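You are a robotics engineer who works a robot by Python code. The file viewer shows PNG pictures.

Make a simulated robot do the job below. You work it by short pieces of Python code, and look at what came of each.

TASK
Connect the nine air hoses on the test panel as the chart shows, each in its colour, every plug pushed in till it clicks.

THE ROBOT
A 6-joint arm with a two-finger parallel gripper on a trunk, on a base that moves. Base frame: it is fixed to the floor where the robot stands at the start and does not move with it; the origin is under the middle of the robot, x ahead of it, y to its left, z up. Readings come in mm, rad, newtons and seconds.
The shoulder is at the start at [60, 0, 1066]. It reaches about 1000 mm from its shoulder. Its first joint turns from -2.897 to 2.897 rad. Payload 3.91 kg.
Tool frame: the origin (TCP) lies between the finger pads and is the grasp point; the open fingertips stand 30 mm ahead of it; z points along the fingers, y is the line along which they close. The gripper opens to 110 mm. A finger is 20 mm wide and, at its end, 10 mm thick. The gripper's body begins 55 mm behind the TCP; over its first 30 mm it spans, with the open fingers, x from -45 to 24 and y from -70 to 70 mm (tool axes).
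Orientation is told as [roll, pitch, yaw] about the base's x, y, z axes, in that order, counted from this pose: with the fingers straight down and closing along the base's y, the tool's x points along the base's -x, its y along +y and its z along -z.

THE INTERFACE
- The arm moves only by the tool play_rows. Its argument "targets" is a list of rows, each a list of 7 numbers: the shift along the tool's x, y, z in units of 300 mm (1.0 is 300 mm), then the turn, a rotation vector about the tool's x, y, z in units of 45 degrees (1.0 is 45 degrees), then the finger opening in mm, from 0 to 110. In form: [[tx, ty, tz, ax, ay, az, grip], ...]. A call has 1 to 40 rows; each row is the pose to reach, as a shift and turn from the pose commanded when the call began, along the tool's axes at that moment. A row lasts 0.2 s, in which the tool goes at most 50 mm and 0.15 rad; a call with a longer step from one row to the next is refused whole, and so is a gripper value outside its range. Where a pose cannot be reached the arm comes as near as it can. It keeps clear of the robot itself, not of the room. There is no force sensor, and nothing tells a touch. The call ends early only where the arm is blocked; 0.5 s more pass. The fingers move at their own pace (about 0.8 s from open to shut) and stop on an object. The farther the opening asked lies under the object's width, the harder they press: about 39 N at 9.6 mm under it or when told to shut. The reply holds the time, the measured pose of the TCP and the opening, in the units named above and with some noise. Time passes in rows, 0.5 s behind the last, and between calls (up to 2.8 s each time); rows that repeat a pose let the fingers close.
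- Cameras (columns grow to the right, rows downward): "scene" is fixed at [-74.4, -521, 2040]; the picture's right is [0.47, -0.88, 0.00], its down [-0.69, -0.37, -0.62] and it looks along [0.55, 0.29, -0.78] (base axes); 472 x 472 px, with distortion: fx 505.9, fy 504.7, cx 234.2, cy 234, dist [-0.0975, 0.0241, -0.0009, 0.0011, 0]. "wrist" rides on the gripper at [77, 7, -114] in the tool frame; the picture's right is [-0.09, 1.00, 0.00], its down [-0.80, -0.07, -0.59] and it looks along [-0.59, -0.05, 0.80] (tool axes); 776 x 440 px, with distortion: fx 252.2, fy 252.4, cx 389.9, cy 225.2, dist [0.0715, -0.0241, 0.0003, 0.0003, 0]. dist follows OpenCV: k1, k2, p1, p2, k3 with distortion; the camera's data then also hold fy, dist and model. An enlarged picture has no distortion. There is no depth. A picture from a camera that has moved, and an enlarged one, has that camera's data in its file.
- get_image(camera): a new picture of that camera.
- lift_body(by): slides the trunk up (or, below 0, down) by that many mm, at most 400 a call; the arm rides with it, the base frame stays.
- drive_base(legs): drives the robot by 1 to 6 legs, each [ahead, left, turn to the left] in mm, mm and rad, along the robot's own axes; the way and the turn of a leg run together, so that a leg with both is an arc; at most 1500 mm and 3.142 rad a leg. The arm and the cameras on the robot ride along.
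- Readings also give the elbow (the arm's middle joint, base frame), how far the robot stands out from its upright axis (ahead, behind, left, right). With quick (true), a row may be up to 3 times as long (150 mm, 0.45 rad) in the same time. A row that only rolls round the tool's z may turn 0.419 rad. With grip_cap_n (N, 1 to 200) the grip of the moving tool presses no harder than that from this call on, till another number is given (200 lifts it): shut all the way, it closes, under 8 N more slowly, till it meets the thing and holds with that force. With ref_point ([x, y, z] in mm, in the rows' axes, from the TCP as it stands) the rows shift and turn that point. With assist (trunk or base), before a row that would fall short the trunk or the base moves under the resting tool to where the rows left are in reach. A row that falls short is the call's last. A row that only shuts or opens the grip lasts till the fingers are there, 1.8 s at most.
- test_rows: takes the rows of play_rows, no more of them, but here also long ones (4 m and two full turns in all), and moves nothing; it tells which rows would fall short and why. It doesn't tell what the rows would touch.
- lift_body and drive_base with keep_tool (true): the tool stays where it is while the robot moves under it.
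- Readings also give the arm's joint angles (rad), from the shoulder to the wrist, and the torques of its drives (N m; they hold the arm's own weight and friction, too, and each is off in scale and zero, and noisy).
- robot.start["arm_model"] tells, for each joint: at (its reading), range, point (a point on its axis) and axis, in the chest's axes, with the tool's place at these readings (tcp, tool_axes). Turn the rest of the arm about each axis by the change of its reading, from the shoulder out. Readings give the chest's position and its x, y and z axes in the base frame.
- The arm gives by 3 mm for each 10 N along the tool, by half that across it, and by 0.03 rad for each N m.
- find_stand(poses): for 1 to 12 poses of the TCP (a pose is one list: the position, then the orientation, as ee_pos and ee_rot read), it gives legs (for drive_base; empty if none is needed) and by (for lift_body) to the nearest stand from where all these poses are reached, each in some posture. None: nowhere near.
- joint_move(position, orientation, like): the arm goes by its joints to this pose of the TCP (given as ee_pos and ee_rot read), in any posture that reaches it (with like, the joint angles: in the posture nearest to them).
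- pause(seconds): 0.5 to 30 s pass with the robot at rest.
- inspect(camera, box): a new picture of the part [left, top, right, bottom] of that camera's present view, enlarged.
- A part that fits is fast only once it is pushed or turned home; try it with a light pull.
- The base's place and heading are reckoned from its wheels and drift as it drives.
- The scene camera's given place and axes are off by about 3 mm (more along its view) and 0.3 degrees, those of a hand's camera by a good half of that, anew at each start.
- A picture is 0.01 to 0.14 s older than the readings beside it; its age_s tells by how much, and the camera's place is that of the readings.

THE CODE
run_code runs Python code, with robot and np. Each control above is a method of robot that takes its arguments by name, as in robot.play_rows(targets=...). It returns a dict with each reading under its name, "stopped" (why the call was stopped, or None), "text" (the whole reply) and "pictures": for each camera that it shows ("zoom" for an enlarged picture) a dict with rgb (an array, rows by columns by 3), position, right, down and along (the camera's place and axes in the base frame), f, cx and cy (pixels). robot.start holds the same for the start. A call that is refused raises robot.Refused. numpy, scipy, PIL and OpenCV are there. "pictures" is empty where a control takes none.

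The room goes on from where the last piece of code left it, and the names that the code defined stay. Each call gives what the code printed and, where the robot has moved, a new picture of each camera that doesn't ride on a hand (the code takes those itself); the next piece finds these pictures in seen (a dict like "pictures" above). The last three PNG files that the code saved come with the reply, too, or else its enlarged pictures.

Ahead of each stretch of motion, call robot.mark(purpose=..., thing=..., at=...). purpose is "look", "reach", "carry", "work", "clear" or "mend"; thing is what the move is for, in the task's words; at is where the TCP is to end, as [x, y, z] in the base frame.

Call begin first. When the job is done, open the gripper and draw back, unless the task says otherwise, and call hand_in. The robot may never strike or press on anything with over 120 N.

Request:
begin()

```text
The code runs in /workdir/runs/start0.
clock: 0.0
ee_pos: [452.4, 219.3, 1132.1]
ee_rot: [0.001, 0.001, -0.001]
gripper_width: 109.7
joint angles: [-0.654, 0.374, 0.0, 1.473, 0.0, 1.297, 0.654]
joint torques: [-0.5, -13.89, 0.52, -8.28, -0.69, -0.23, -0.05]
elbow: [150.5, 66.3, 1482.7]
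trunk travel left (down, up): [-481.0, 59.0]
robot x, y, heading: [1.6, -3.4, -0.004]
stands out: [502.0, 280.0, 323.0, 280.0]
chest position: [-0.3, 0.5, 1066.0]
chest axes: [[1.0, 0.0, -0.0006], [0.0, 1.0, -0.0007], [0.0006, 0.0007, 1.0]]
at 0 s; pictures: scene
```

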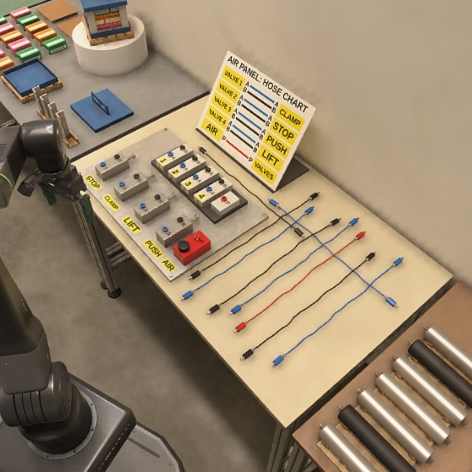

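```python
from PIL import Image
import cv2, json
print({k:(v if k not in('pictures','text') else None) for k,v in robot.start.items()})
print(robot.start.get('text'))
r=robot.inspect(camera="scene", box=[190,45,325,195])
Image.fromarray(r['pictures']['zoom']['rgb']).save('chart.png')
print({k:v for k,v in r['pictures']['zoom'].items() if k!='rgb'}, r['pictures']['zoom']['rgb'].shape)
r=robot.inspect(camera="scene", box=[70,120,280,290])
Image.fromarray(r['pictures']['zoom']['rgb']).save('panel.png')
r=robot.get_image(camera="wrist")
Image.fromarray(r['pictures']['wrist']['rgb']).save('w.png')
print({k:v for k,v in r['pictures']['wrist'].items() if k!='rgb'})
```

```text
{'stopped': None, 'text': None, 'clock': 0.0, 'ee_pos': [452.4, 219.3, 1132.1], 'ee_rot': [0.001, 0.001, -0.001], 'gripper_width': 109.7, 'joint angles': [-0.654, 0.374, 0.0, 1.473, 0.0, 1.297, 0.654], 'joint torques': [-0.5, -13.89, 0.52, -8.28, -0.69, -0.23, -0.05], 'elbow': [150.5, 66.3, 1482.7], 'trunk travel left (down, up)': [-481.0, 59.0], 'robot x, y, heading': [1.6, -3.4, -0.004], 'stands out': [502.0, 280.0, 323.0, 280.0], 'chest position': [-0.3, 0.5, 1066.0], 'chest axes': [[1.0, 0.0, -0.0006], [0.0, 1.0, -0.0007], [0.0006, 0.0007, 1.0]], 'pictures': None, 'arm_model': {'at': [-0.65397, 0.37333, 0.0, 1.47219, 0.0, 1.29608, 0.65397], 'range': [[-2.86234, 2.86234], [-1.46608, 2.05949], [0.0, 0.0], [0.03491, 2.6529], [-2.86234, 2.86234], [-2.00713, 2.00713], [-3.00197, 3.00197]], 'point': [[59.5, -0.6, -179.8], [59.4, -0.8, 0.2], [96.6, 27.8, 120.3], [146.6, 66.0, 418.9], [223.9, 125.3, 339.6], [450.6, 217.0, 273.4], [450.6, 217.1, 203.4]], 'axis': [[0.0006, 0.0007, -1.0], [-0.6084, 0.7936, 0.0002], [0.0, 0.0, 0.0], [-0.6084, 0.7936, 0.0002], [0.764, 0.5858, -0.2704], [-0.6084, 0.7936, 0.0001],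 [0.0006, 0.0006, -1.0]], 'slides': [False, False, False, False, False, False, False], 'tcp': [450.7, 217.1, 68.4], 'tool_axes': [[-1.0, 0.0, -0.0006], [0.0, 1.0, 0.0006], [0.0006, 0.0006, -1.0]]}}
clock: 0.0
ee_pos: [452.4, 219.3, 1132.1]
ee_rot: [0.001, 0.001, -0.001]
gripper_width: 109.7
joint angles: [-0.654, 0.374, 0.0, 1.473, 0.0, 1.297, 0.654]
joint torques: [-0.5, -13.89, 0.52, -8.28, -0.69, -0.23, -0.05]
elbow: [150.5, 66.3, 1482.7]
trunk travel left (down, up): [-481.0, 59.0]
robot x, y, heading: [1.6, -3.4, -0.004]
stands out: [502.0, 280.0, 323.0, 280.0]
chest position: [-0.3, 0.5, 1066.0]
chest axes: [[1.0, 0.0, -0.0006], [0.0, 1.0, -0.0007], [0.0006, 0.0007, 1.0]]
{'position': array([ -74.4, -521. , 2040. ]), 'right': array([ 0.4736, -0.8807,  0.    ]), 'down': array([-0.6893, -0.3707, -0.6225]), 'along': array([ 0.5482,  0.2948, -0.7826]), 'f': 1558.2, 'cx': 163.2, 'cy': 592.2, 'age_s': 0.05} (472, 472, 3)
{'position': array([ 375.3,  224. , 1247.4]), 'right': array([ 0.0868,  0.9962, -0.0015]), 'down': array([ 0.8017, -0.0689,  0.5939]), 'along': array([ 0.5915, -0.0528, -0.8046]), 'f': 252.2, 'cx': 389.9, 'cy': 225.2, 'fy': 252.4, 'dist': array([ 0.0715, -0.0241,  0.0003,  0.0003,  0.    ]), 'model': 'radial', 'age_s': 0.043}
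at 0 s; pictures: chart.png, panel.png, w.png
```

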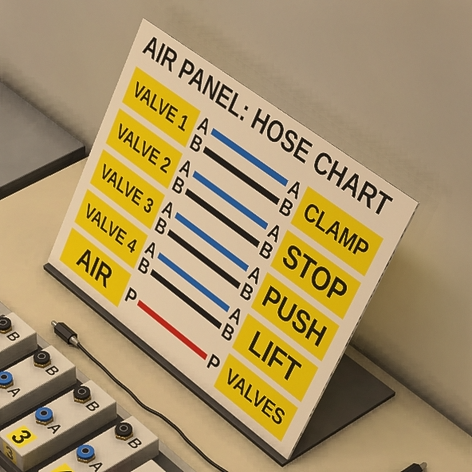

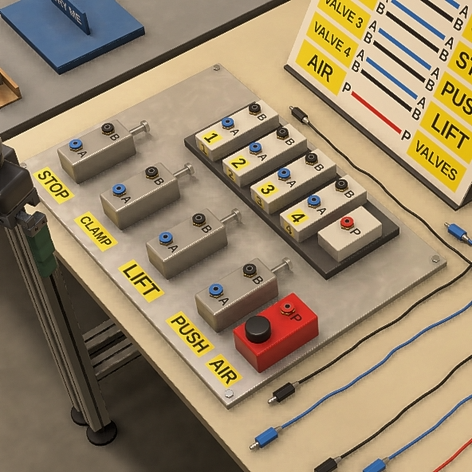

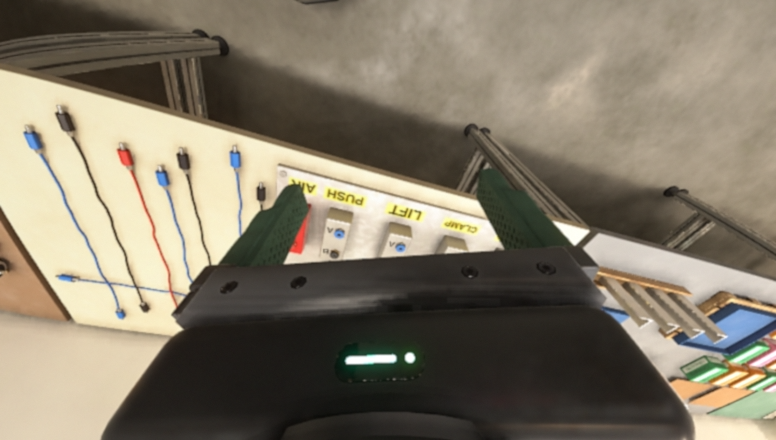

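```python
def zoom(cam, box, name=None):
    r=robot.inspect(camera=cam, box=[int(b) for b in box])
    p=r['pictures']['zoom']
    if name: Image.fromarray(p['rgb']).save(name)
    return p
zs1=zoom('scene',[80,140,170,230],'a.png')
zs2=zoom('scene',[145,135,255,245],'b.png')
zs3=zoom('scene',[170,180,420,380],'c.png')
```

```text
at 0 s; pictures: a.png, b.png, c.png
```

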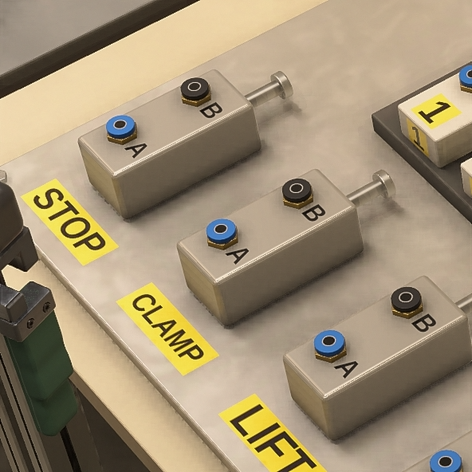

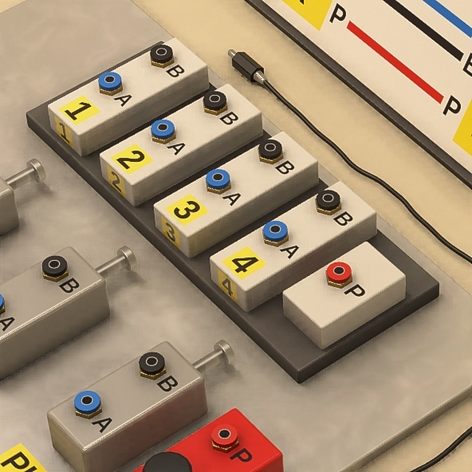

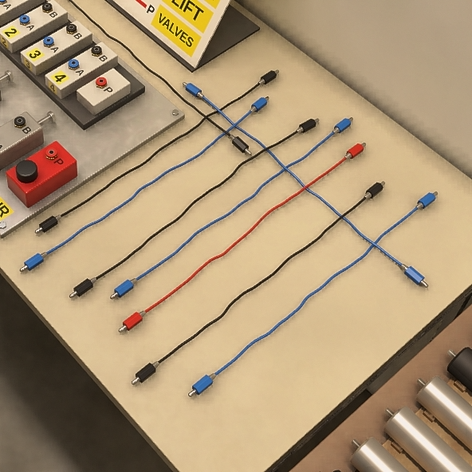

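```python
zs4=zoom('scene',[175,255,255,335],'a.png')
zs5=zoom('scene',[260,180,340,260],'b.png')
zw=zoom('wrist',[10,90,280,330],'c.png')
```

```text
at 0 s; pictures: a.png, b.png, c.png
```

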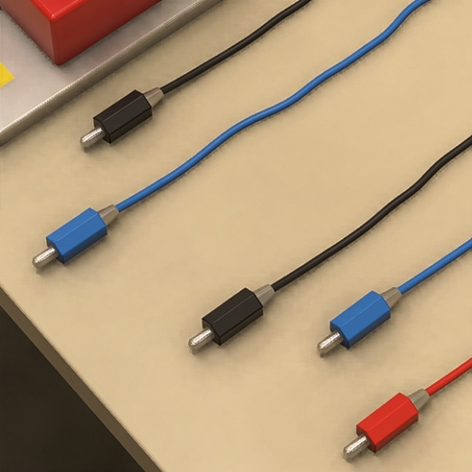

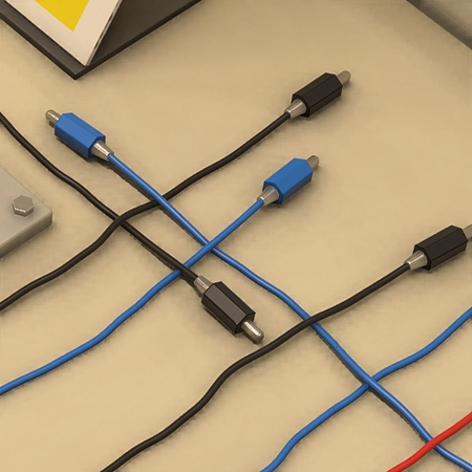

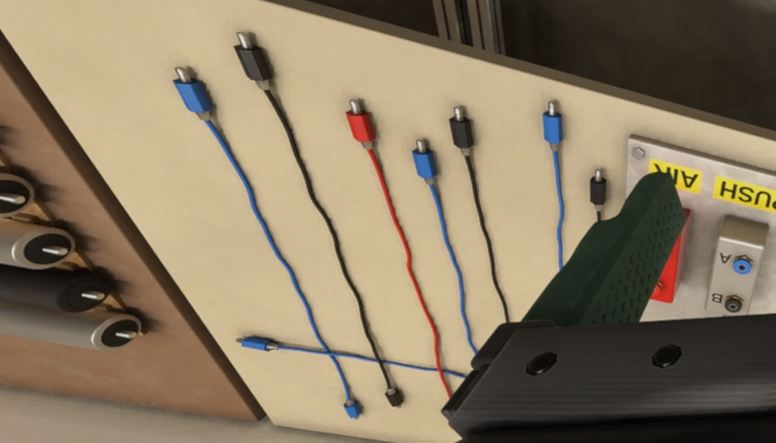

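```python
def ray(p,u,v):
    f=p['f']; fy=p.get('fy',f)
    if 'dist' in p and p['dist'] is not None:
        K=np.array([[f,0,p['cx']],[0,fy,p['cy']],[0,0,1.]])
        xy=cv2.undistortPoints(np.array([[[u,v]]],float),K,np.array(p['dist'],float))[0,0]
    else: xy=[(u-p['cx'])/f,(v-p['cy'])/fy]
    d=np.array(p['right'])*xy[0]+np.array(p['down'])*xy[1]+np.array(p['along'])
    return np.array(p['position'],float), d/np.linalg.norm(d)
def proj(p,X):
    X=np.atleast_2d(np.array(X,float))-np.array(p['position'])
    R=np.array([p['right'],p['down'],p['along']])
    c=X@R.T
    f=p['f']; fy=p.get('fy',f)
    x=c[:,0]/c[:,2]; y=c[:,1]/c[:,2]
    if 'dist' in p and p['dist'] is not None:
        k1,k2,p1,p2,k3=p['dist']; r2=x*x+y*y
        g=1+k1*r2+k2*r2**2+k3*r2**3
        x,y=x*g+2*p1*x*y+p2*(r2+2*x*x), y*g+p1*(r2+2*y*y)+2*p2*x*y
    return np.stack([f*x+p['cx'],fy*y+p['cy']],1).squeeze()
def onz(p,u,v,z):
    o,d=ray(p,u,v); return o+d*(z-o[2])/d[2]
def tri(rays):
    A=np.zeros((3,3));b=np.zeros(3)
    for o,d in rays:
        M=np.eye(3)-np.outer(d,d);A+=M;b+=M@o
    X=np.linalg.solve(A,b)
    return X,[float(np.linalg.norm(np.cross(X-o,d))) for o,d in rays]
np.set_printoptions(precision=2,suppress=True,linewidth=150)
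for a,b in [((123,115),(598,187)),((76,235),(553,124)),((233,314),(461,130)),((360,319),(425,161)),((387,421),(359,125))]:
    print(tri([ray(zs4,*a),ray(zw,*b)]))
print('A push',tri([ray(zs2,88,401),ray(zw,743,265)]))
print('B push',tri([ray(zs2,152,361),ray(zw,734,304)]))
for a,b in [((203,385),(193,95)),((145,373),(255,62)),((417,277),(257,343)),((426,200),(352,409)),((375,190),(394,398))]:
    print(tri([ray(zs3,*a),ray(zw,*b)]))
```

```text
(array([589.32, -36.77, 826.21]), [1.4030035088718937, 1.403003508871848])
(array([520.59, -52.38, 826.33]), [0.3227431906734091, 0.3227431906735274])
(array([ 518.71, -140.04,  826.35]), [0.21932557833193042, 0.21932557833202748])
(array([ 545.89, -193.45,  824.88]), [0.25974609270639554, 0.25974609270661725])
(array([ 504.56, -230.04,  826.8 ]), [1.0089511743489958, 1.0089511743488844])
A push (array([658.28, 105.62, 880.36]), [1.0352128030405598, 1.0352128030404852])
B push (array([709.68,  85.56, 880.21]), [1.5554734090065387, 1.555473409006521])
(array([ 465.5 , -361.35,  823.97]), [1.7702923282110914, 1.770292328211004])
(array([ 443.54, -282.83,  824.15]), [1.9994786354620007, 1.9994786354620924])
(array([ 773.9 , -569.61,  821.43]), [1.3846286265128667, 1.3846286265126477])
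(array([ 915.58, -539.76,  824.03]), [1.0896527374959455, 1.0896527374957874])
(array([ 896.43, -462.08,  823.65]), [1.1400902958067418, 1.1400902958070638])
at 0 s; pictures: none, as the robot has not moved
```

```python
def tiles(boxes=None):
    T=[]
    for top in range(110,400,70):
        for left in range(60,440,70):
            T.append(zoom('scene',[left,top,min(left+80,472),min(top+80,472)]))
    return T
def topview(T,z,x0,x1,y0,y1,res):
    # image: up = +x, left=+y
    xs=np.arange(x1,x0,-res); ys=np.arange(y1,y0,-res)
    X,Y=np.meshgrid(xs,ys,indexing='ij')
    P=np.stack([X.ravel(),Y.ravel(),np.full(X.size,z)],1)
    out=np.zeros((X.size,3),np.uint8); best=np.full(X.size,-1e9)
    for p in T:
        uv=proj(p,P); h,w=p['rgb'].shape[:2]
        m=np.minimum(np.minimum(uv[:,0],w-1-uv[:,0]),np.minimum(uv[:,1],h-1-uv[:,1]))
        ok=(m>0)&(m>best)&((P-p['position'])@p['along']>0)
        if not ok.any(): continue
        im=cv2.remap(p['rgb'],uv[:,0].reshape(X.shape).astype(np.float32),uv[:,1].reshape(X.shape).astype(np.float32),cv2.INTER_LINEAR).reshape(-1,3)
        out[ok]=im[ok]; best[ok]=m[ok]
    return out.reshape(X.shape+(3,))
def grid(im,x0,x1,y0,y1,res,step=100):
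    im=im.copy()
    for x in range(int(np.ceil(x0/step))*step,int(x1),step):
        r=int((x1-x)/res); cv2.line(im,(0,r),(12,r),(255,255,255),1); cv2.putText(im,str(x),(14,r+4),0,0.4,(255,255,255),1)
        for y in range(int(np.ceil(y0/step))*step,int(y1),step):
            c=int((y1-y)/res); cv2.drawMarker(im,(c,r),(0,160,0),cv2.MARKER_CROSS,7,1)
    for y in range(int(np.ceil(y0/step))*step,int(y1),step):
        c=int((y1-y)/res); cv2.putText(im,str(y),(c-12,12),0,0.4,(255,255,255),1)
    return im
T0=tiles()
ext=(350,1250,-700,600,1.0)
Image.fromarray(grid(topview(T0,825,*ext),*ext)).save('a.png')
```

```text
at 0 s; pictures: a.png
```

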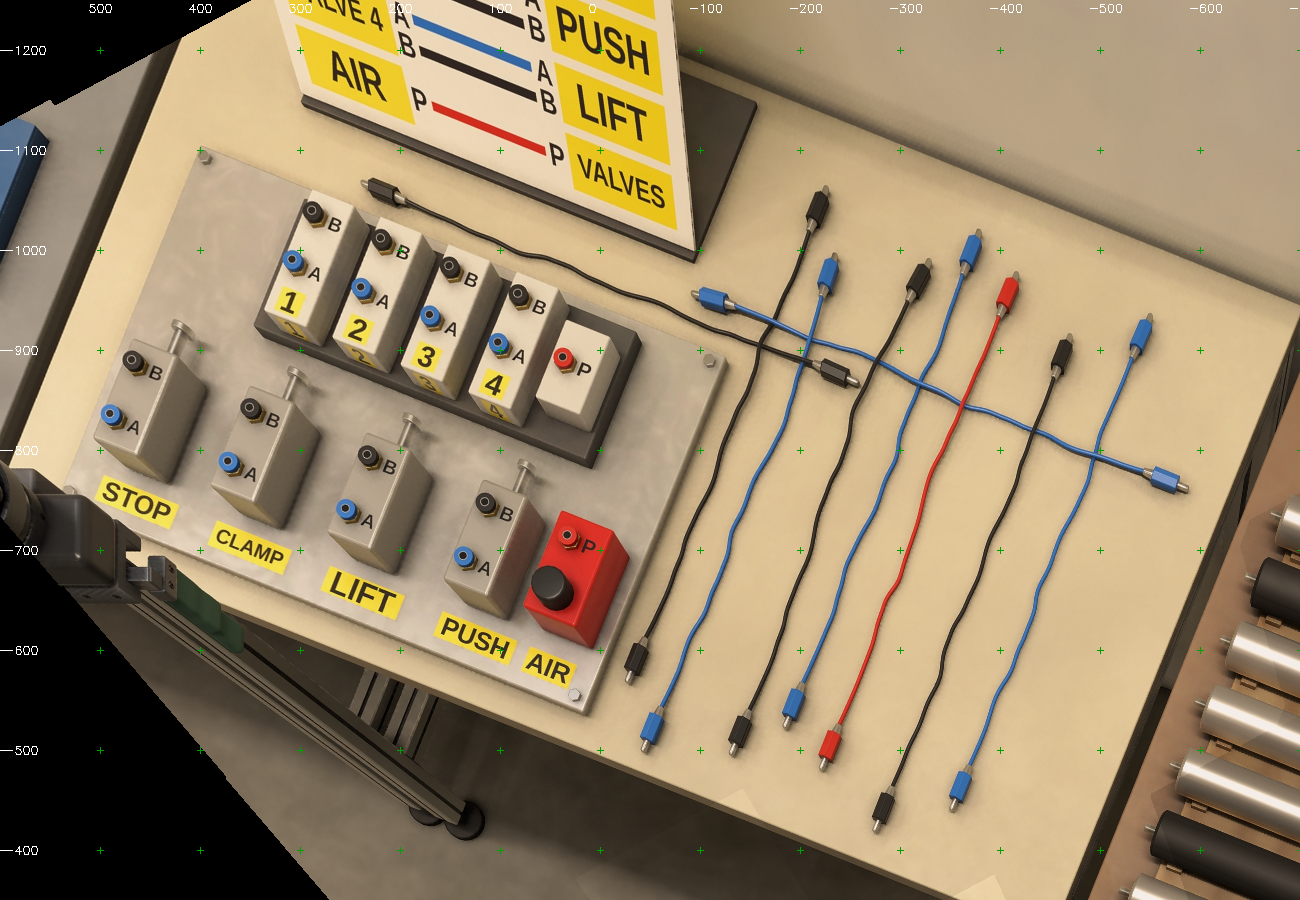

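```python
zoom('scene',[275,200,325,250],'a.png')
zoom('scene',[0,110,150,260],'b.png')
zoom('wrist',[190,150,600,330],'c.png')
```

```text
at 0 s; pictures: a.png, b.png, c.png
```

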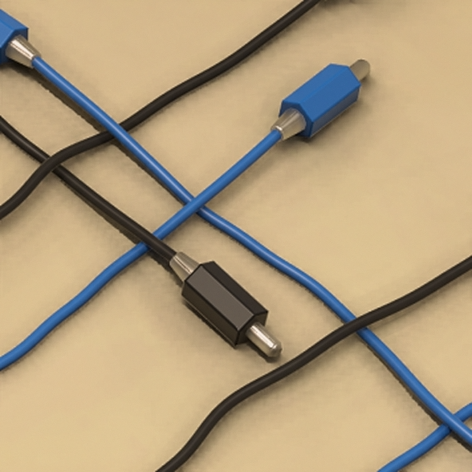

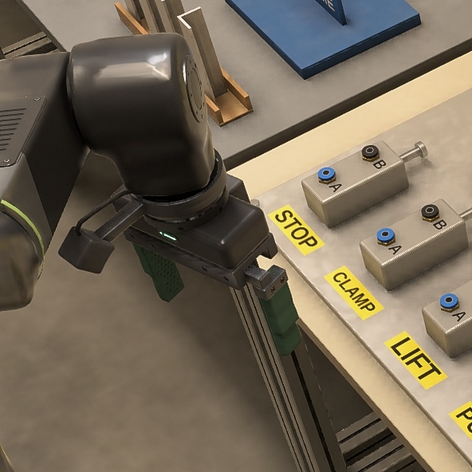

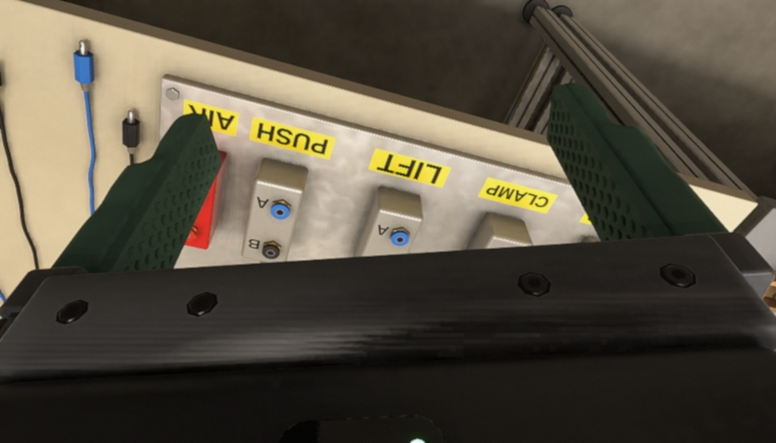

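```python
from scipy.spatial.transform import Rotation as Rot
R0=np.diag([-1.,1,-1])
def rotm(e): return Rot.from_euler('xyz',e).as_matrix()@R0
def eul(R): return Rot.from_matrix(R@R0.T).as_euler('xyz')
def planeview(p,O,ex,ey,w,h,res):
    a=np.arange(-w/2,w/2,res); b=np.arange(-h/2,h/2,res)
    B,A=np.meshgrid(b,a,indexing='ij')
    P=np.array(O)+A.reshape(-1,1)*np.array(ex)+B.reshape(-1,1)*np.array(ey)
    uv=proj(p,P)
    return cv2.remap(p['rgb'],uv[:,0].reshape(A.shape).astype(np.float32),uv[:,1].reshape(A.shape).astype(np.float32),cv2.INTER_LINEAR)
r=robot.inspect(camera='wrist',box=[440,150,580,270]); zf=r['pictures']['zoom']
print(r.keys())
tcp=np.array(robot.start['ee_pos']); Rt=rotm(robot.start['ee_rot'])
print(Rt.T@(zf['position']-tcp))
im=planeview(zf,tcp+Rt@[0,55,0],Rt[:,0],Rt[:,2],80,100,0.15)
im=np.clip((im/255.)**0.55*255,0,255).astype(np.uint8)
for x in range(-30,40,10):
    for z in range(-40,50,10):
        cv2.drawMarker(im,(int((x+40)/.15),int((z+50)/.15)),(255,0,0),cv2.MARKER_CROSS,5,1)
Image.fromarray(im).save('a.png')
g=zoom('scene',[10,150,110,250])
im=np.clip((g['rgb']/255.)**0.6*255,0,255).astype(np.uint8)
im=cv2.resize(im,None,fx=2,fy=2,interpolation=cv2.INTER_CUBIC)
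def dl(a,b,c=(255,0,0)):
    u=proj(g,[tcp+Rt@a,tcp+Rt@b])*2
    cv2.line(im,tuple(u[0].astype(int)),tuple(u[1].astype(int)),c,1)
for z in(-55,-85):
    c=[np.array([x,y,z]) for x,y in[(-45,-70),(-45,70),(24,70),(24,-70)]]
    for i in range(4): dl(c[i],c[(i+1)%4])
for y in(-55,55):
    dl(np.array([-10,y,30]),np.array([10,y,30]),(255,255,0)); dl(np.array([0,y,-55]),np.array([0,y,30]),(255,255,0))
dl(np.array([77,7,-114]),np.array([71,7,-106]),(0,255,255))
Image.fromarray(im).save('b.png')
```

```text
dict_keys(['stopped', 'text', '3.72 times; it has an f, cx and cy of its own', 'pictures'])
[  77.22    4.74 -115.22]
at 0 s; pictures: a.png, b.png
```

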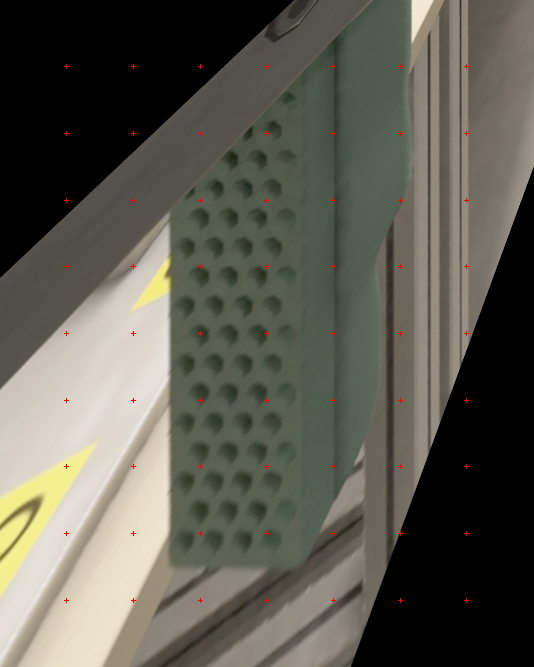

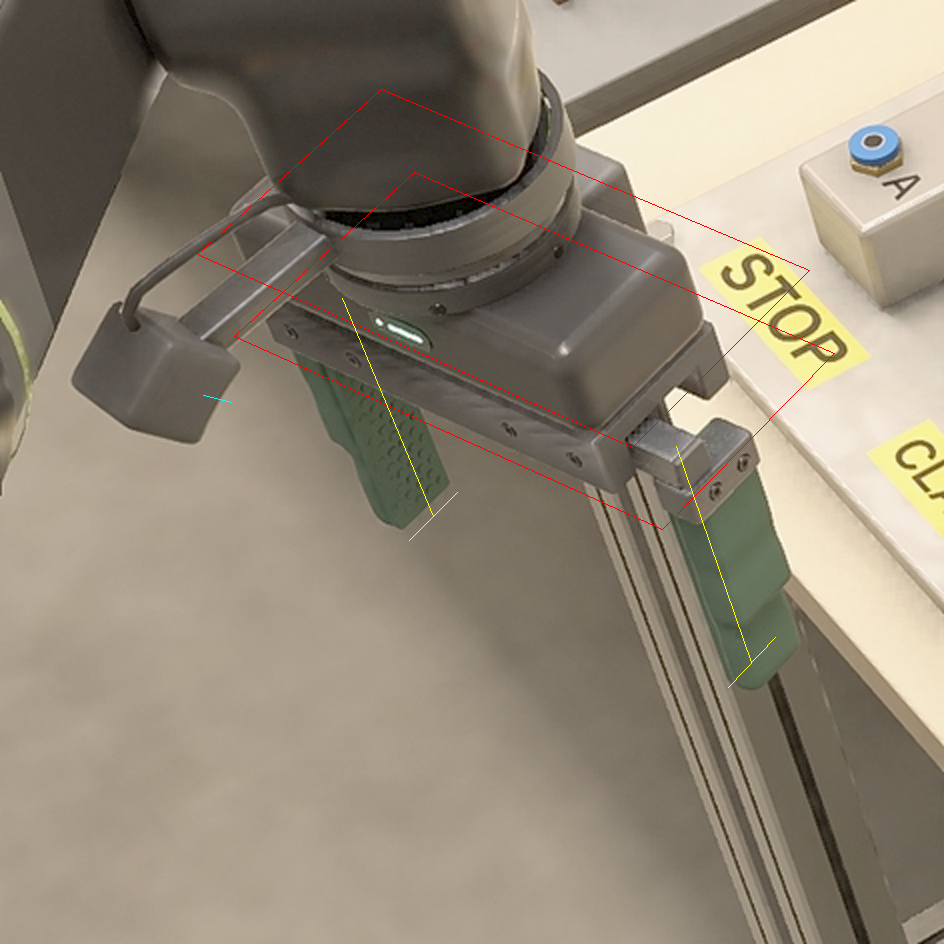

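```python
for i in range(5):
    r=robot.get_image(camera='wrist'); p=r['pictures']['wrist']; print(p['position'],np.round(p['right'],4).tolist(),np.round(p['along'],4).tolist())
print(r['text'])
print(robot.test_rows(targets=[[0,0,0,0,0,0,109]]))
ext=(450,1120,-80,520,0.6)
Image.fromarray(grid(topview(T0,880,*ext),*ext,step=50)).save('a.png')
pc=zoom('scene',[190,45,325,195])
src=np.float32([[142,19],[418,203],[286,458],[49,263]]); dst=np.float32([[0,0],[700,0],[700,560],[0,560]])
Image.fromarray(cv2.warpPerspective(pc['rgb'],cv2.getPerspectiveTransform(src,dst),(700,560))).save('b.png')
```

```text
[ 375.3  224.  1247.4] [0.0868, 0.9962, -0.0015] [0.5915, -0.0528, -0.8046]
[ 375.3  224.  1247.4] [0.0868, 0.9962, -0.0015] [0.5915, -0.0528, -0.8046]
[ 375.3  224.  1247.4] [0.0868, 0.9962, -0.0015] [0.5915, -0.0528, -0.8046]
[ 375.3  224.  1247.4] [0.0868, 0.9962, -0.0015] [0.5915, -0.0528, -0.8046]
[ 375.3  224.  1247.4] [0.0868, 0.9962, -0.0015] [0.5915, -0.0528, -0.8046]
taken
{'stopped': None, 'text': 'every row is in reach', 'every row is in reach': '', 'pictures': {}}
at 0 s; pictures: scene, a.png, b.png
```

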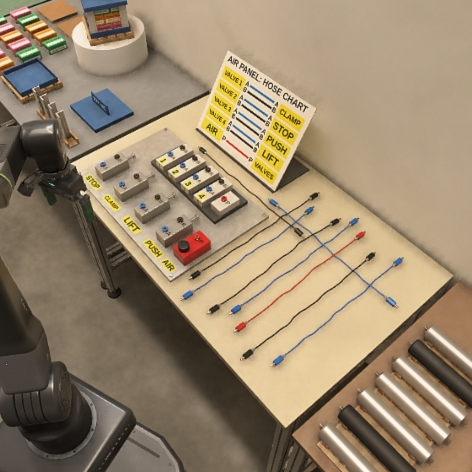

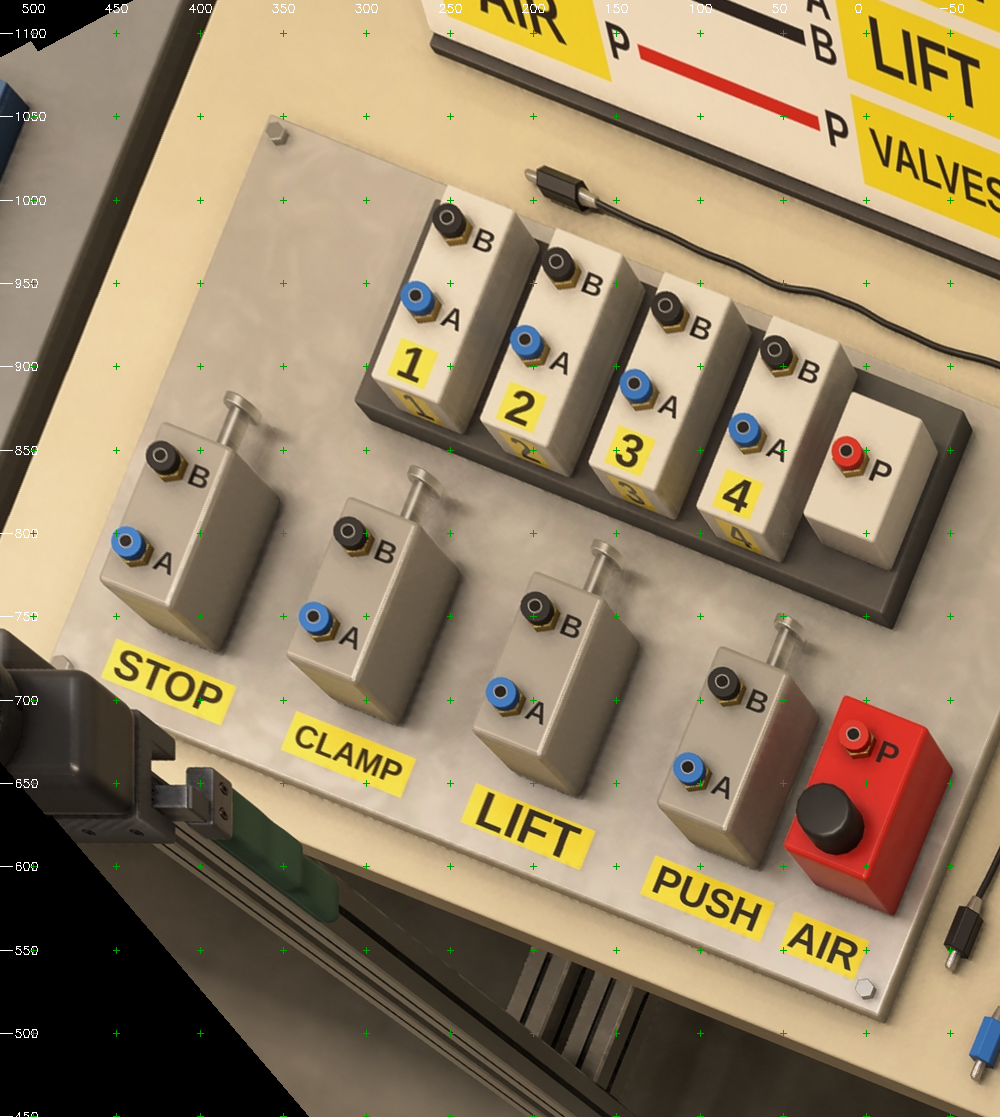

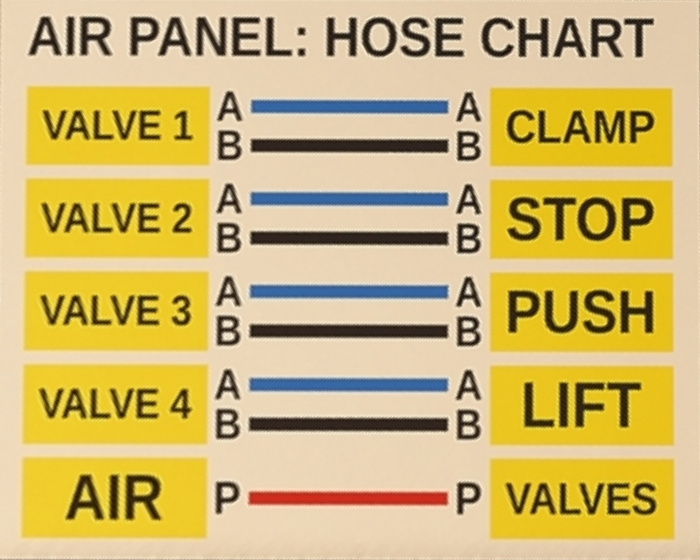

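```python
from scipy.optimize import least_squares, minimize
from scipy.ndimage import map_coordinates, gaussian_filter
px={'V1B':(447,217),'V1A':(415,296),'V2B':(556,261),'V2A':(525,340),'V3B':(665,305),'V3A':(634,383),'V4B':(775,349),'V4A':(743,427),'VP':(846,451),
'STOPB':(160,455),'STOPA':(125,541),'CLAMPB':(348,531),'CLAMPA':(313,617),'LIFTB':(535,606),'LIFTA':(500,692),'PUSHB':(722,682),'PUSHA':(688,768),'AIR':(853,734)}
PS={k:np.array([1120-0.6*v[1],520-0.6*v[0],880.]) for k,v in px.items()}
def zoom_at(cam,full,X,half,name=None):
    u,v=proj(full,X)
    H,W=full['rgb'].shape[:2]
    hw=half*W/H
    l=int(round(np.clip(u-hw,0,W-2*hw))); t=int(round(np.clip(v-half,0,H-2*half)))
    return zoom(cam,[l,t,l+int(round(2*hw)),t+int(round(2*half))],name)
SC=robot.start['pictures']['scene']
def ringfit(p,X,rad=4.2,search=3.0):
    g=p['rgb'].astype(float).min(2)
    th=np.linspace(0,2*np.pi,48,endpoint=False); C=np.stack([np.cos(th),np.sin(th),0*th],1)
    def s(c,r):
        uv=proj(p,c+r*C); return map_coordinates(g,[uv[:,1],uv[:,0]],order=1,mode='nearest')
    def sc(q):
        c=X+np.array([q[0],q[1],0]); r=q[2]
        return -(np.sqrt(np.maximum(s(c,r),0)).mean()-0.5*np.sqrt(s(c,r-1.3)).mean()-0.5*np.sqrt(s(c,r+1.3)).mean())
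    best=min(((sc([a,b,rad]),a,b) for a in np.arange(-search,search+.1,.5) for b in np.arange(-search,search+.1,.5)))
    o=minimize(sc,[best[1],best[2],rad],method='Nelder-Mead',options=dict(initial_simplex=np.array([best[1],best[2],rad])+np.vstack([np.zeros(3),0.3*np.eye(3)]),xatol=.01,fatol=1e-4))
    return X+np.array([o.x[0],o.x[1],0]),o.x[2],-o.fun
SR={}
for k,X in PS.items():
    p=zoom_at('scene',SC,X,30)
    c,rr,s=ringfit(p,X); PS[k]=c; SR[k]=(c-p['position'])/np.linalg.norm(c-p['position'])
    print(k,c,round(rr,2),round(s,2))
d=PS['V1B']-PS['V4B']+PS['V1A']-PS['V4A']+PS['STOPA']-PS['PUSHA']+PS['STOPB']-PS['PUSHB']
TH=np.arctan2(d[1],d[0])-np.pi/2; print(np.degrees(TH))
RT=Rot.from_euler('z',TH).as_matrix()
def T2B(p): return RT@np.array(p,float)
def B2T(p): return RT.T@np.array(p,float)
for k in PS: print(k,B2T(PS[k]))
```

```text
V1B [989.73 252.04 880.  ] 3.93 5.98
V1A [943.07 270.96 880.  ] 3.99 5.56
V2B [963.44 186.62 880.  ] 3.91 5.82
V2A [916.78 205.51 880.  ] 3.97 5.55
V3B [937.03 121.   880.  ] 3.93 6.18
V3A [890.26 139.83 880.  ] 3.95 5.71
V4B [910.67  55.41 880.  ] 3.91 6.09
V4A [863.97  74.47 880.  ] 3.92 5.74
VP [849.92  12.6  880.  ] 3.92 5.53
STOPB [847.14 424.1  880.  ] 3.92 5.74
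STOPA [795.74 444.9  880.  ] 3.93 5.45
CLAMPB [801.91 311.65 880.  ] 3.93 6.37
CLAMPA [750.46 332.42 880.  ] 3.97 5.69
LIFTB [756.68 199.38 880.  ] 3.9 6.21
LIFTA [705.31 220.01 880.  ] 3.94 5.99
PUSHB [711.44  86.76 880.  ] 3.9 6.02
PUSHA [660.06 107.53 880.  ] 3.96 6.0
AIR [679.85   8.13 880.  ] 3.92 5.48
-21.91186913079042
V1B [824.17 603.18 880.  ]
V1A [773.83 603.32 880.  ]
V2B [824.2  532.68 880.  ]
V2A [773.86 532.78 880.  ]
V3B [824.18 461.94 880.  ]
V3A [773.77 461.95 880.  ]
V4B [824.21 391.26 880.  ]
V4A [773.77 391.51 880.  ]
VP [783.82 328.86 880.  ]
STOPB [627.67 709.6  880.  ]
STOPA [572.23 709.72 880.  ]
CLAMPB [627.68 588.39 880.  ]
CLAMPA [572.2  588.46 880.  ]
LIFTB [627.61 467.36 880.  ]
LIFTA [572.25 467.32 880.  ]
PUSHB [627.67 345.99 880.  ]
PUSHA [572.25 346.08 880.  ]
AIR [627.7  261.25 880.  ]
at 0 s; pictures: 069_zoom.png, 070_zoom.png, 071_zoom.png
```

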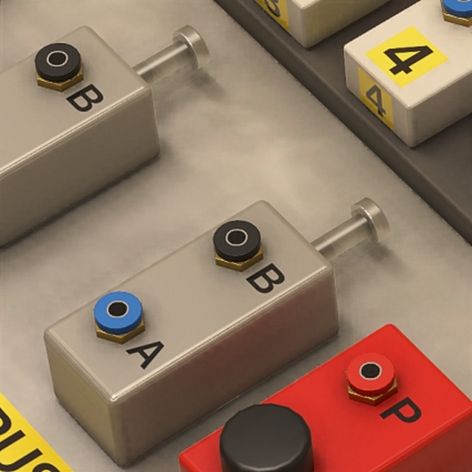

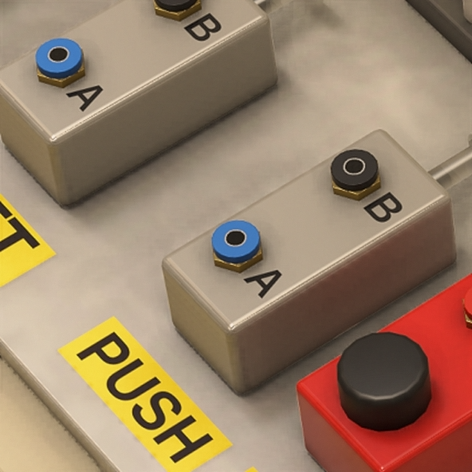

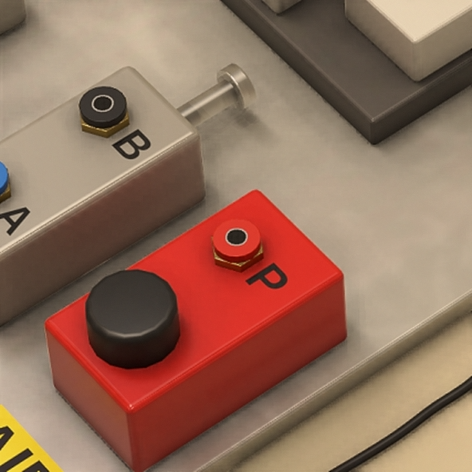

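```python
AM=robot.start['arm_model']
JI=[0,1,3,4,5,6]
AX=np.array(AM['axis']);PT=np.array(AM['point']);Q0=np.array(AM['at']);RNG=np.array(AM['range'])
def fk(q7):
    R=np.eye(3);t=np.zeros(3);pts=[]
    for j in JI:
        pts.append(R@PT[j]+t)
        Rj=Rot.from_rotvec(AX[j]/np.linalg.norm(AX[j])*(q7[j]-Q0[j])).as_matrix()
        t=t+R@(PT[j]-Rj@PT[j]); R=R@Rj
    return R@np.array(AM['tcp'])+t, R@np.array(AM['tool_axes']).T, pts
def ik(p,R,q0):
    def mk(x):
        q=np.zeros(7);q[JI]=x;return q
    def f(x):
        a,b,_=fk(mk(x)); return np.r_[a-p,300*Rot.from_matrix(b@R.T).as_rotvec()]
    o=least_squares(f,np.clip(np.array(q0)[JI],RNG[JI,0]+1e-3,RNG[JI,1]-1e-3),bounds=(RNG[JI,0],RNG[JI,1]),xtol=1e-5,ftol=1e-6,max_nfev=40)
    return mk(o.x),np.linalg.norm(o.fun)
def Rtab(yaw,pitch):
    # yaw in table frame (deg); pitch>0: fingers lean toward the camera's side (pick), <0: insertion
    return Rot.from_euler('z',np.radians(yaw)).as_matrix()@Rot.from_euler('y',np.radians(pitch)).as_matrix()@R0
print(Rtab(0,45)[:,2],Rtab(0,-45)[:,2])
def tview(T,z,v0,v1,u0,u1,res,step=50):
    TT=[dict(p,position=B2T(p['position']),right=B2T(p['right']),down=B2T(p['down']),along=B2T(p['along'])) for p in T]
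    return grid(topview(TT,z,v0,v1,u0,u1,res),v0,v1,u0,u1,res,step)
Image.fromarray(tview(T0,822,400,1150,-400,900,1.0,100)).save('a.png')
zoom('scene',[0,250,300,472],'b.png')
```

```text
[-0.71  0.   -0.71] [ 0.71  0.   -0.71]
at 0 s; pictures: a.png, b.png
```

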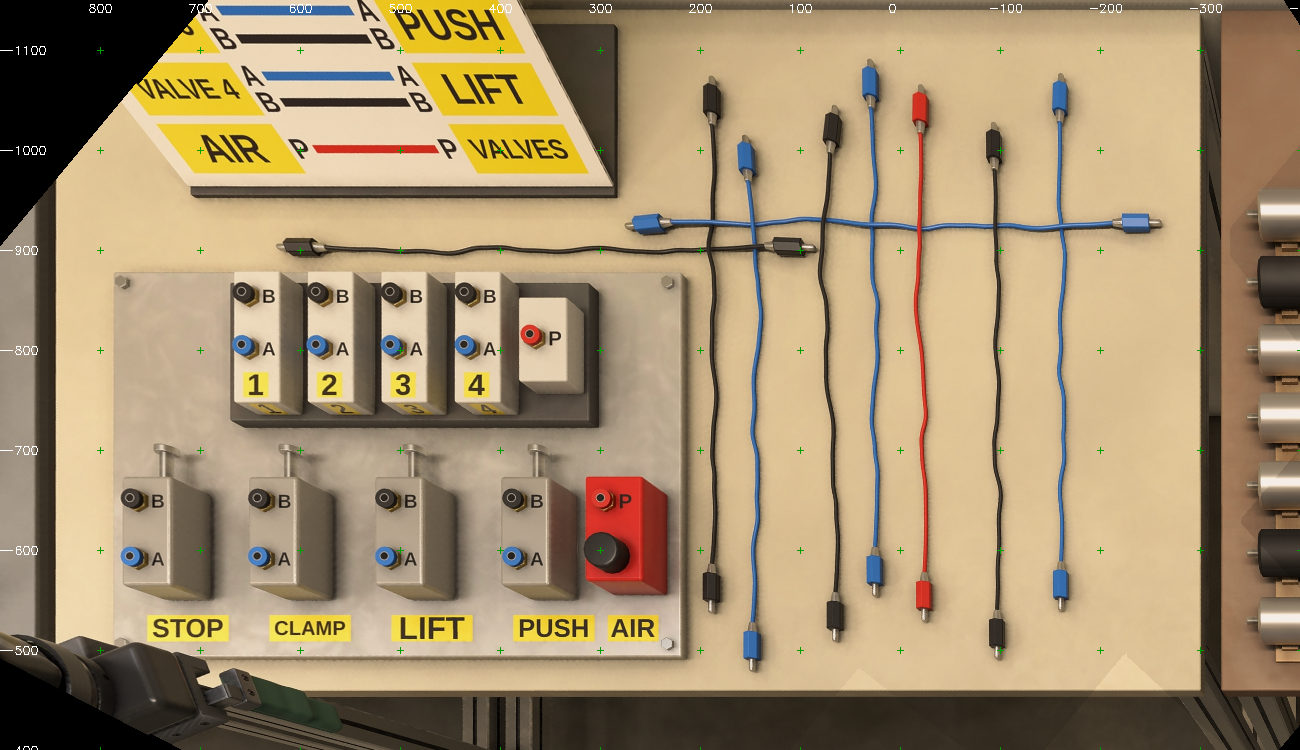

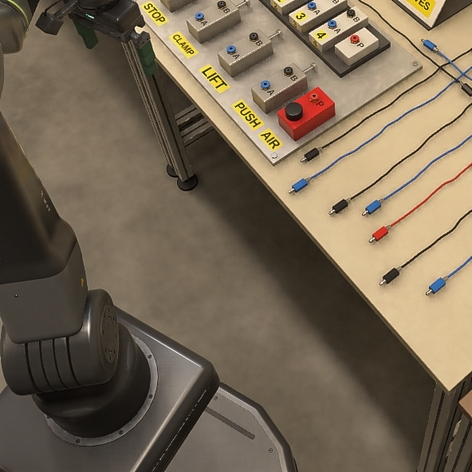

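```python
ims=[]
for U in [187,146,77,26,-20,-96,-161]:
    p=zoom_at('scene',SC,T2B([925,U,821]),9)
    ims.append(cv2.resize(p['rgb'],(300,300),interpolation=cv2.INTER_AREA))
p=zoom_at('scene',SC,T2B([900,165,821]),14); ims.append(cv2.resize(p['rgb'],(300,300),interpolation=cv2.INTER_AREA))
Image.fromarray(np.vstack([np.hstack(ims[:4]),np.hstack(ims[4:])])).save('a.png')
p=zoom_at('scene',SC,T2B([505,148,825]),14,'b.png')
Image.fromarray(cv2.resize(planeview(p,T2B([505,148,825]),T2B([1,0,0]),T2B([0,-1,0]),70,40,0.1),None,fx=1,fy=1)).save('c.png')
```

```text
at 0 s; pictures: a.png, b.png, c.png
```

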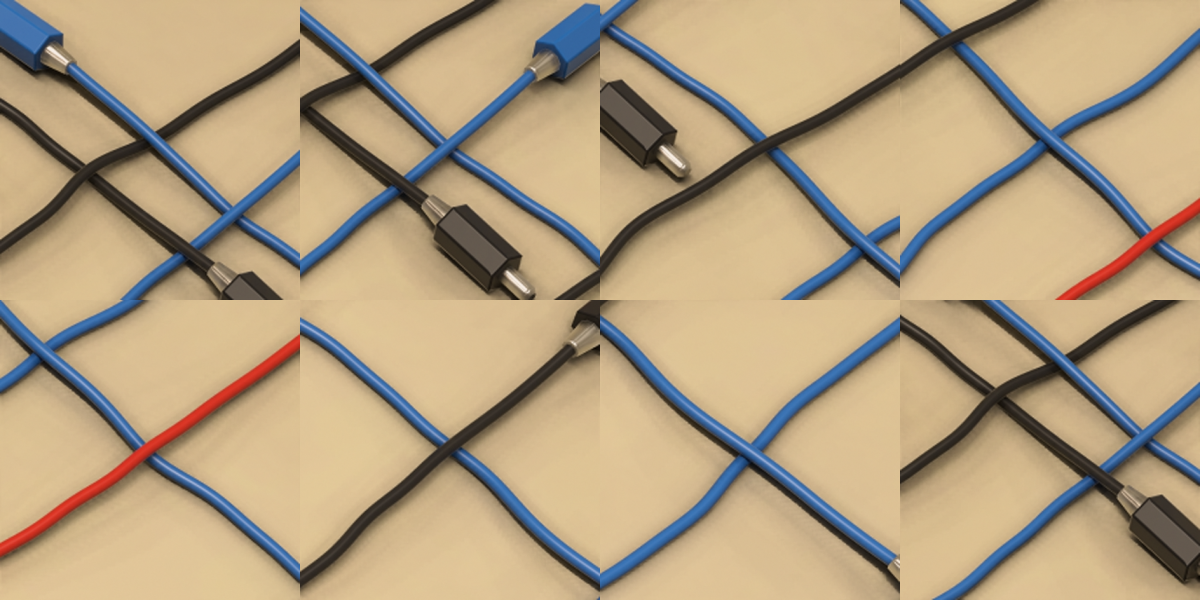

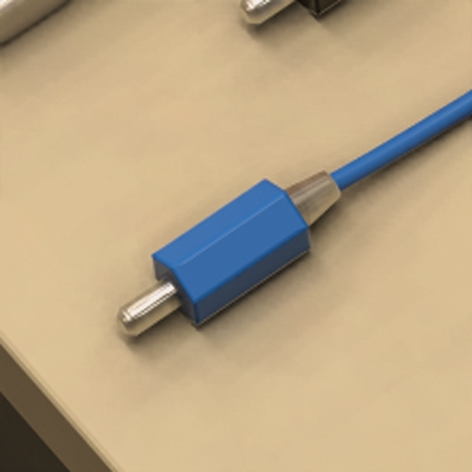

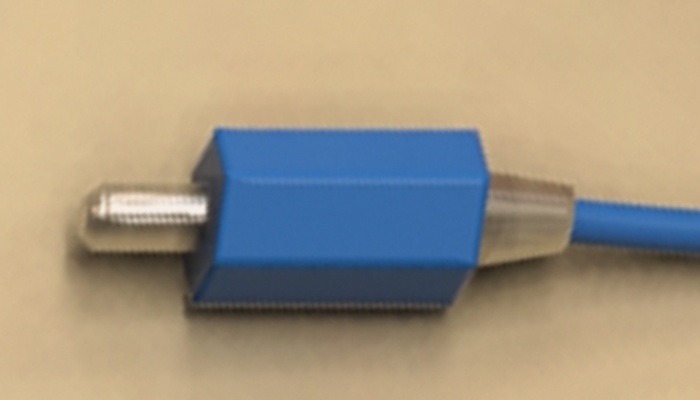

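```python
PTB={k:B2T(v) for k,v in PS.items()}
def ik_all(p,R,chest):
    # closed-ish: seed both wrist branches
    pc=np.array(p)-chest
    W=pc-205*R[:,2]; az=np.arctan2(W[1],W[0]-59.5); sols=[]
    for j5 in(-2.2,-0.8,0.8,2.2):
        for j7 in(-2,0,2):
            q,e=ik(pc,R,[-az,0.5,0,1.3,j5,0.8,j7])
            if e<0.5 and q[5]>0: return q
    return None
def show(name,plug,yaw,pitch,chest):
    R=Rtab(yaw,pitch); p=np.array(plug)-R@[-3,0,25]
    q=ik_all(p,R,np.array(chest,float))
    print(f'{name:14s} yaw {yaw:4d}', None if q is None else np.round(np.degrees(q[JI])).astype(int))
for chest in [(140,280,1066)]:
    print(chest)
    for n,pl in dict(K1=(565,188),K3=(535,65),K6=(515,-96),B7=(565,-160)).items(): show(n+' near',[*pl,825],0,45,chest)
    for n,pl in dict(B2=(992,155),K3=(1022,67),R5=(1043,-20),K6=(1005,-94)).items(): show(n+' far',[*pl,825],180,45,chest)
    for y in(60,90,120,150): show('second',[850,50,825],y,45,chest)
    show('B0 left',[925,252,825],-90,45,chest); show('K0 left',[903,600,825],-90,45,chest); show('K0 right',[903,110,825],90,45,chest)
    for k in['VP','V4A','V3B','V1B']:
        for y in(-90,-60,60,90): show(k,PTB[k]+[0,0,13],y,-45,chest)
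    for k in['AIR','PUSHA','LIFTB','CLAMPA','STOPA']:
        for y in(-45,-20,0,30): show(k,PTB[k]+[0,0,13],y,-45,chest)
```

```text
(140, 280, 1066)
K1 near        yaw    0 [ 3 62 82 -2 81 -2]
K3 near        yaw    0 [ 17  63  82 -12  79 -10]
K6 near        yaw    0 [ 33  68  70 -23  83 -21]
B7 near        yaw    0 [ 35  76  50 -24  93 -28]
B2 far         yaw  180 [  6  71  54  22  11 155]
K3 far         yaw  180 [ 13  76  40  26  21 147]
R5 far         yaw  180 [ 19  83  24  25  33 144]
K6 far         yaw  180 [ 26  83  23  31  36 135]
second         yaw   60 [  3  83  35 -39  87 -52]
second         yaw   90 [  3  73  62 -56  58 -56]
second         yaw  120 [  9  66  82 -90  33 -49]
second         yaw  150 [  23   63   85 -158   14  -17]
B0 left        yaw  -90 [11 83 21 44 88 73]
K0 left        yaw  -90 [-16  79  30  48  65  87]
K0 right       yaw   90 [ -3  78  48 -50  67 -61]
VP             yaw  -90 [-25  63  70 -42  75 136]
VP             yaw  -60 [-24  56  90 -65  51 135]
VP             yaw   60 [   7   52   79   61   48 -110]
VP             yaw   90 [   7   59   63   48   72 -118]
V4A            yaw  -90 [-30  65  66 -38  79 138]
V4A            yaw  -60 [-31  57  86 -59  56 134]
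V4A            yaw   60 [   0   51   82   65   43 -109]
V4A            yaw   90 [   1   57   67   50   67 -117]
V3B            yaw  -90 [-33  74  44 -36  91 132]
V3B            yaw  -60 [-35  64  68 -52  64 125]
V3B            yaw   60 [ -7  55  73  62  40 -98]
V3B            yaw   90 [  -5   62   57   50   67 -108]
V1B            yaw  -90 None
V1B            yaw  -60 [-44  74  44 -44  79 120]
V1B            yaw   60 [-22  57  67  58  31 -83]
V1B            yaw   90 [-18  64  52  51  60 -98]
AIR            yaw  -45 [ -13   44  127 -114   41  169]
AIR            yaw  -20 None
AIR            yaw    0 None
AIR            yaw   30 [  21   40  113   98   34 -140]
PUSHA          yaw  -45 [-35  44 130 -94  44 172]
PUSHA          yaw  -20 None
PUSHA          yaw    0 None
PUSHA          yaw   30 [  13   40  125  124   35 -163]
LIFTB          yaw  -45 [-48  49 109 -68  50 151]
LIFTB          yaw  -20 [ -39   46  121 -108   39  162]
LIFTB          yaw    0 [ -26   44  125 -148   35  171]
LIFTB          yaw   30 [ -10   42  117  146   26 -164]
CLAMPA         yaw  -45 [-64  53  97 -50  60 147]
CLAMPA         yaw  -20 [-61  49 111 -79  45 152]
CLAMPA         yaw    0 [ -52   46  120 -114   38  162]
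CLAMPA         yaw   30 None
STOPA          yaw  -45 [-69  62  74 -42  73 138]
STOPA          yaw  -20 [-69  56  91 -62  54 137]
STOPA          yaw    0 [-65  52 102 -87  40 142]
STOPA          yaw   30 [ -49   48  109 -146   24  162]
at 0 s; pictures: none, as the robot has not moved
```

```python
W0=robot.get_image(camera='wrist')['pictures']['wrist']
MR=R0.T@np.array([W0['right'],W0['down'],W0['along']]).T   # camera axes in tool frame (columns)
u_,_,v_=np.linalg.svd(MR); MR=u_@v_
MP=np.array([77.,7,-114])
def toolpose(p):
    C=np.array([p['right'],p['down'],p['along']]).T
    u_,_,v_=np.linalg.svd(C); R=u_@v_@MR.T
    return np.array(p['position'])-R@MP,R
print(toolpose(W0))
OBS0={}
for k in['PUSHA','PUSHB','LIFTA']:
    p=zoom_at('wrist',W0,PS[k],30)
    c,rr,s=ringfit(p,PS[k],search=5); OBS0[k]=c
    o=p['position']; d=(c-o)/np.linalg.norm(c-o)
    print(k,c,c-PS[k],rr,s,tri([(o,d),(SC['position'],SR[k])]))
print(np.linalg.norm(OBS0['PUSHA']-OBS0['LIFTA']),np.linalg.norm(OBS0['PUSHA']-OBS0['PUSHB']))
chest=(140,200,1066)
for n,pl in dict(B2=(992,155),K3=(1022,67),R5=(1043,-20),K6=(1005,-94),B7=(1055,-160),K1=(1050,188)).items(): show(n+' far',[*pl,825],180,45,chest)
show('B0 left',[925,252,825],-90,45,chest); show('K0 left',[903,600,825],-90,45,chest)
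for k in['VP','V4A','V3B','V2B','V1B']:
    for y in(-60,-45): show(k,PTB[k]+[0,0,13],y,-45,chest)
for k in['AIR','PUSHA','LIFTB','CLAMPA','STOPA']:
    for y in(-60,-45,-30): show(k,PTB[k]+[0,0,13],y,-45,chest)
```

```text
(array([ 452.3,  217. , 1133.4]), array([[-1., -0.,  0.],
       [ 0.,  1.,  0.],
       [ 0., -0., -1.]]))
PUSHA [660.05 103.83 880.  ] [-0.01 -3.7   0.  ] 3.8883877603767028 5.5141243535465 (array([657.15, 105.17, 884.14]), [0.24855138515548877, 0.24855138515557])
PUSHB [711.18  83.57 880.  ] [-0.27 -3.19  0.  ] 3.873584651173645 5.437614234046549 (array([708.72,  84.81, 883.3 ]), [0.41887285023897014, 0.4188728502388012])
LIFTA [704.4  215.49 880.  ] [-0.91 -4.52  0.  ] 3.8821899854257875 5.725726604417743 (array([700.49, 215.83, 885.64]), [0.8829527758011448, 0.882952775801229])
120.14589452897098 54.99771366202531
B2 far         yaw  180 None
K3 far         yaw  180 [  6  74  47  17  15 159]
R5 far         yaw  180 [ 13  79  34  22  25 150]
K6 far         yaw  180 [ 20  77  36  32  27 137]
B7 far         yaw  180 [ 23  91   5  24  43 146]
K1 far         yaw  180 [  -4   76   47  -15   12 -162]
B0 left        yaw  -90 [ 5 81 26 45 81 75]
K0 left        yaw  -90 [-22  82  23  47  64  95]
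VP             yaw  -60 [-32  59  83 -57  58 132]
VP             yaw  -45 [-30  55  92 -72  46 134]
V4A            yaw  -60 [-38  61  77 -52  63 132]
V4A            yaw  -45 [-37  57  87 -65  51 132]
V3B            yaw  -60 [-41  69  56 -47  72 123]
V3B            yaw  -45 [-40  65  68 -56  58 121]
V2B            yaw  -60 [-45  75  42 -44  81 120]
V2B            yaw  -45 [-45  70  56 -51  66 117]
V1B            yaw  -60 [-49  85  21 -42  92 114]
V1B            yaw  -45 [-49  76  41 -47  74 112]
AIR            yaw  -60 [-34  48 115 -70  49 157]
AIR            yaw  -45 [-29  46 123 -94  43 163]
AIR            yaw  -30 [ -21   44  128 -122   40  171]
PUSHA          yaw  -60 [-50  48 113 -55  54 157]
PUSHA          yaw  -45 [-49  46 121 -74  47 162]
PUSHA          yaw  -30 [ -43   44  128 -100   43  170]
LIFTB          yaw  -60 [-55  56  88 -44  66 145]
LIFTB          yaw  -45 [-55  53  98 -57  56 144]
LIFTB          yaw  -30 [-53  50 107 -74  47 148]
CLAMPA         yaw  -60 [-66  62  73 -35  79 144]
CLAMPA         yaw  -45 [-68  58  82 -45  68 141]
CLAMPA         yaw  -30 [-68  55  92 -56  57 140]
STOPA          yaw  -60 [-70  74  43 -33  95 137]
STOPA          yaw  -45 [-72  69  55 -39  82 132]
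STOPA          yaw  -30 [-73  65  67 -48  69 129]
at 0 s; pictures: 083_zoom.png, 084_zoom.png, 085_zoom.png
```

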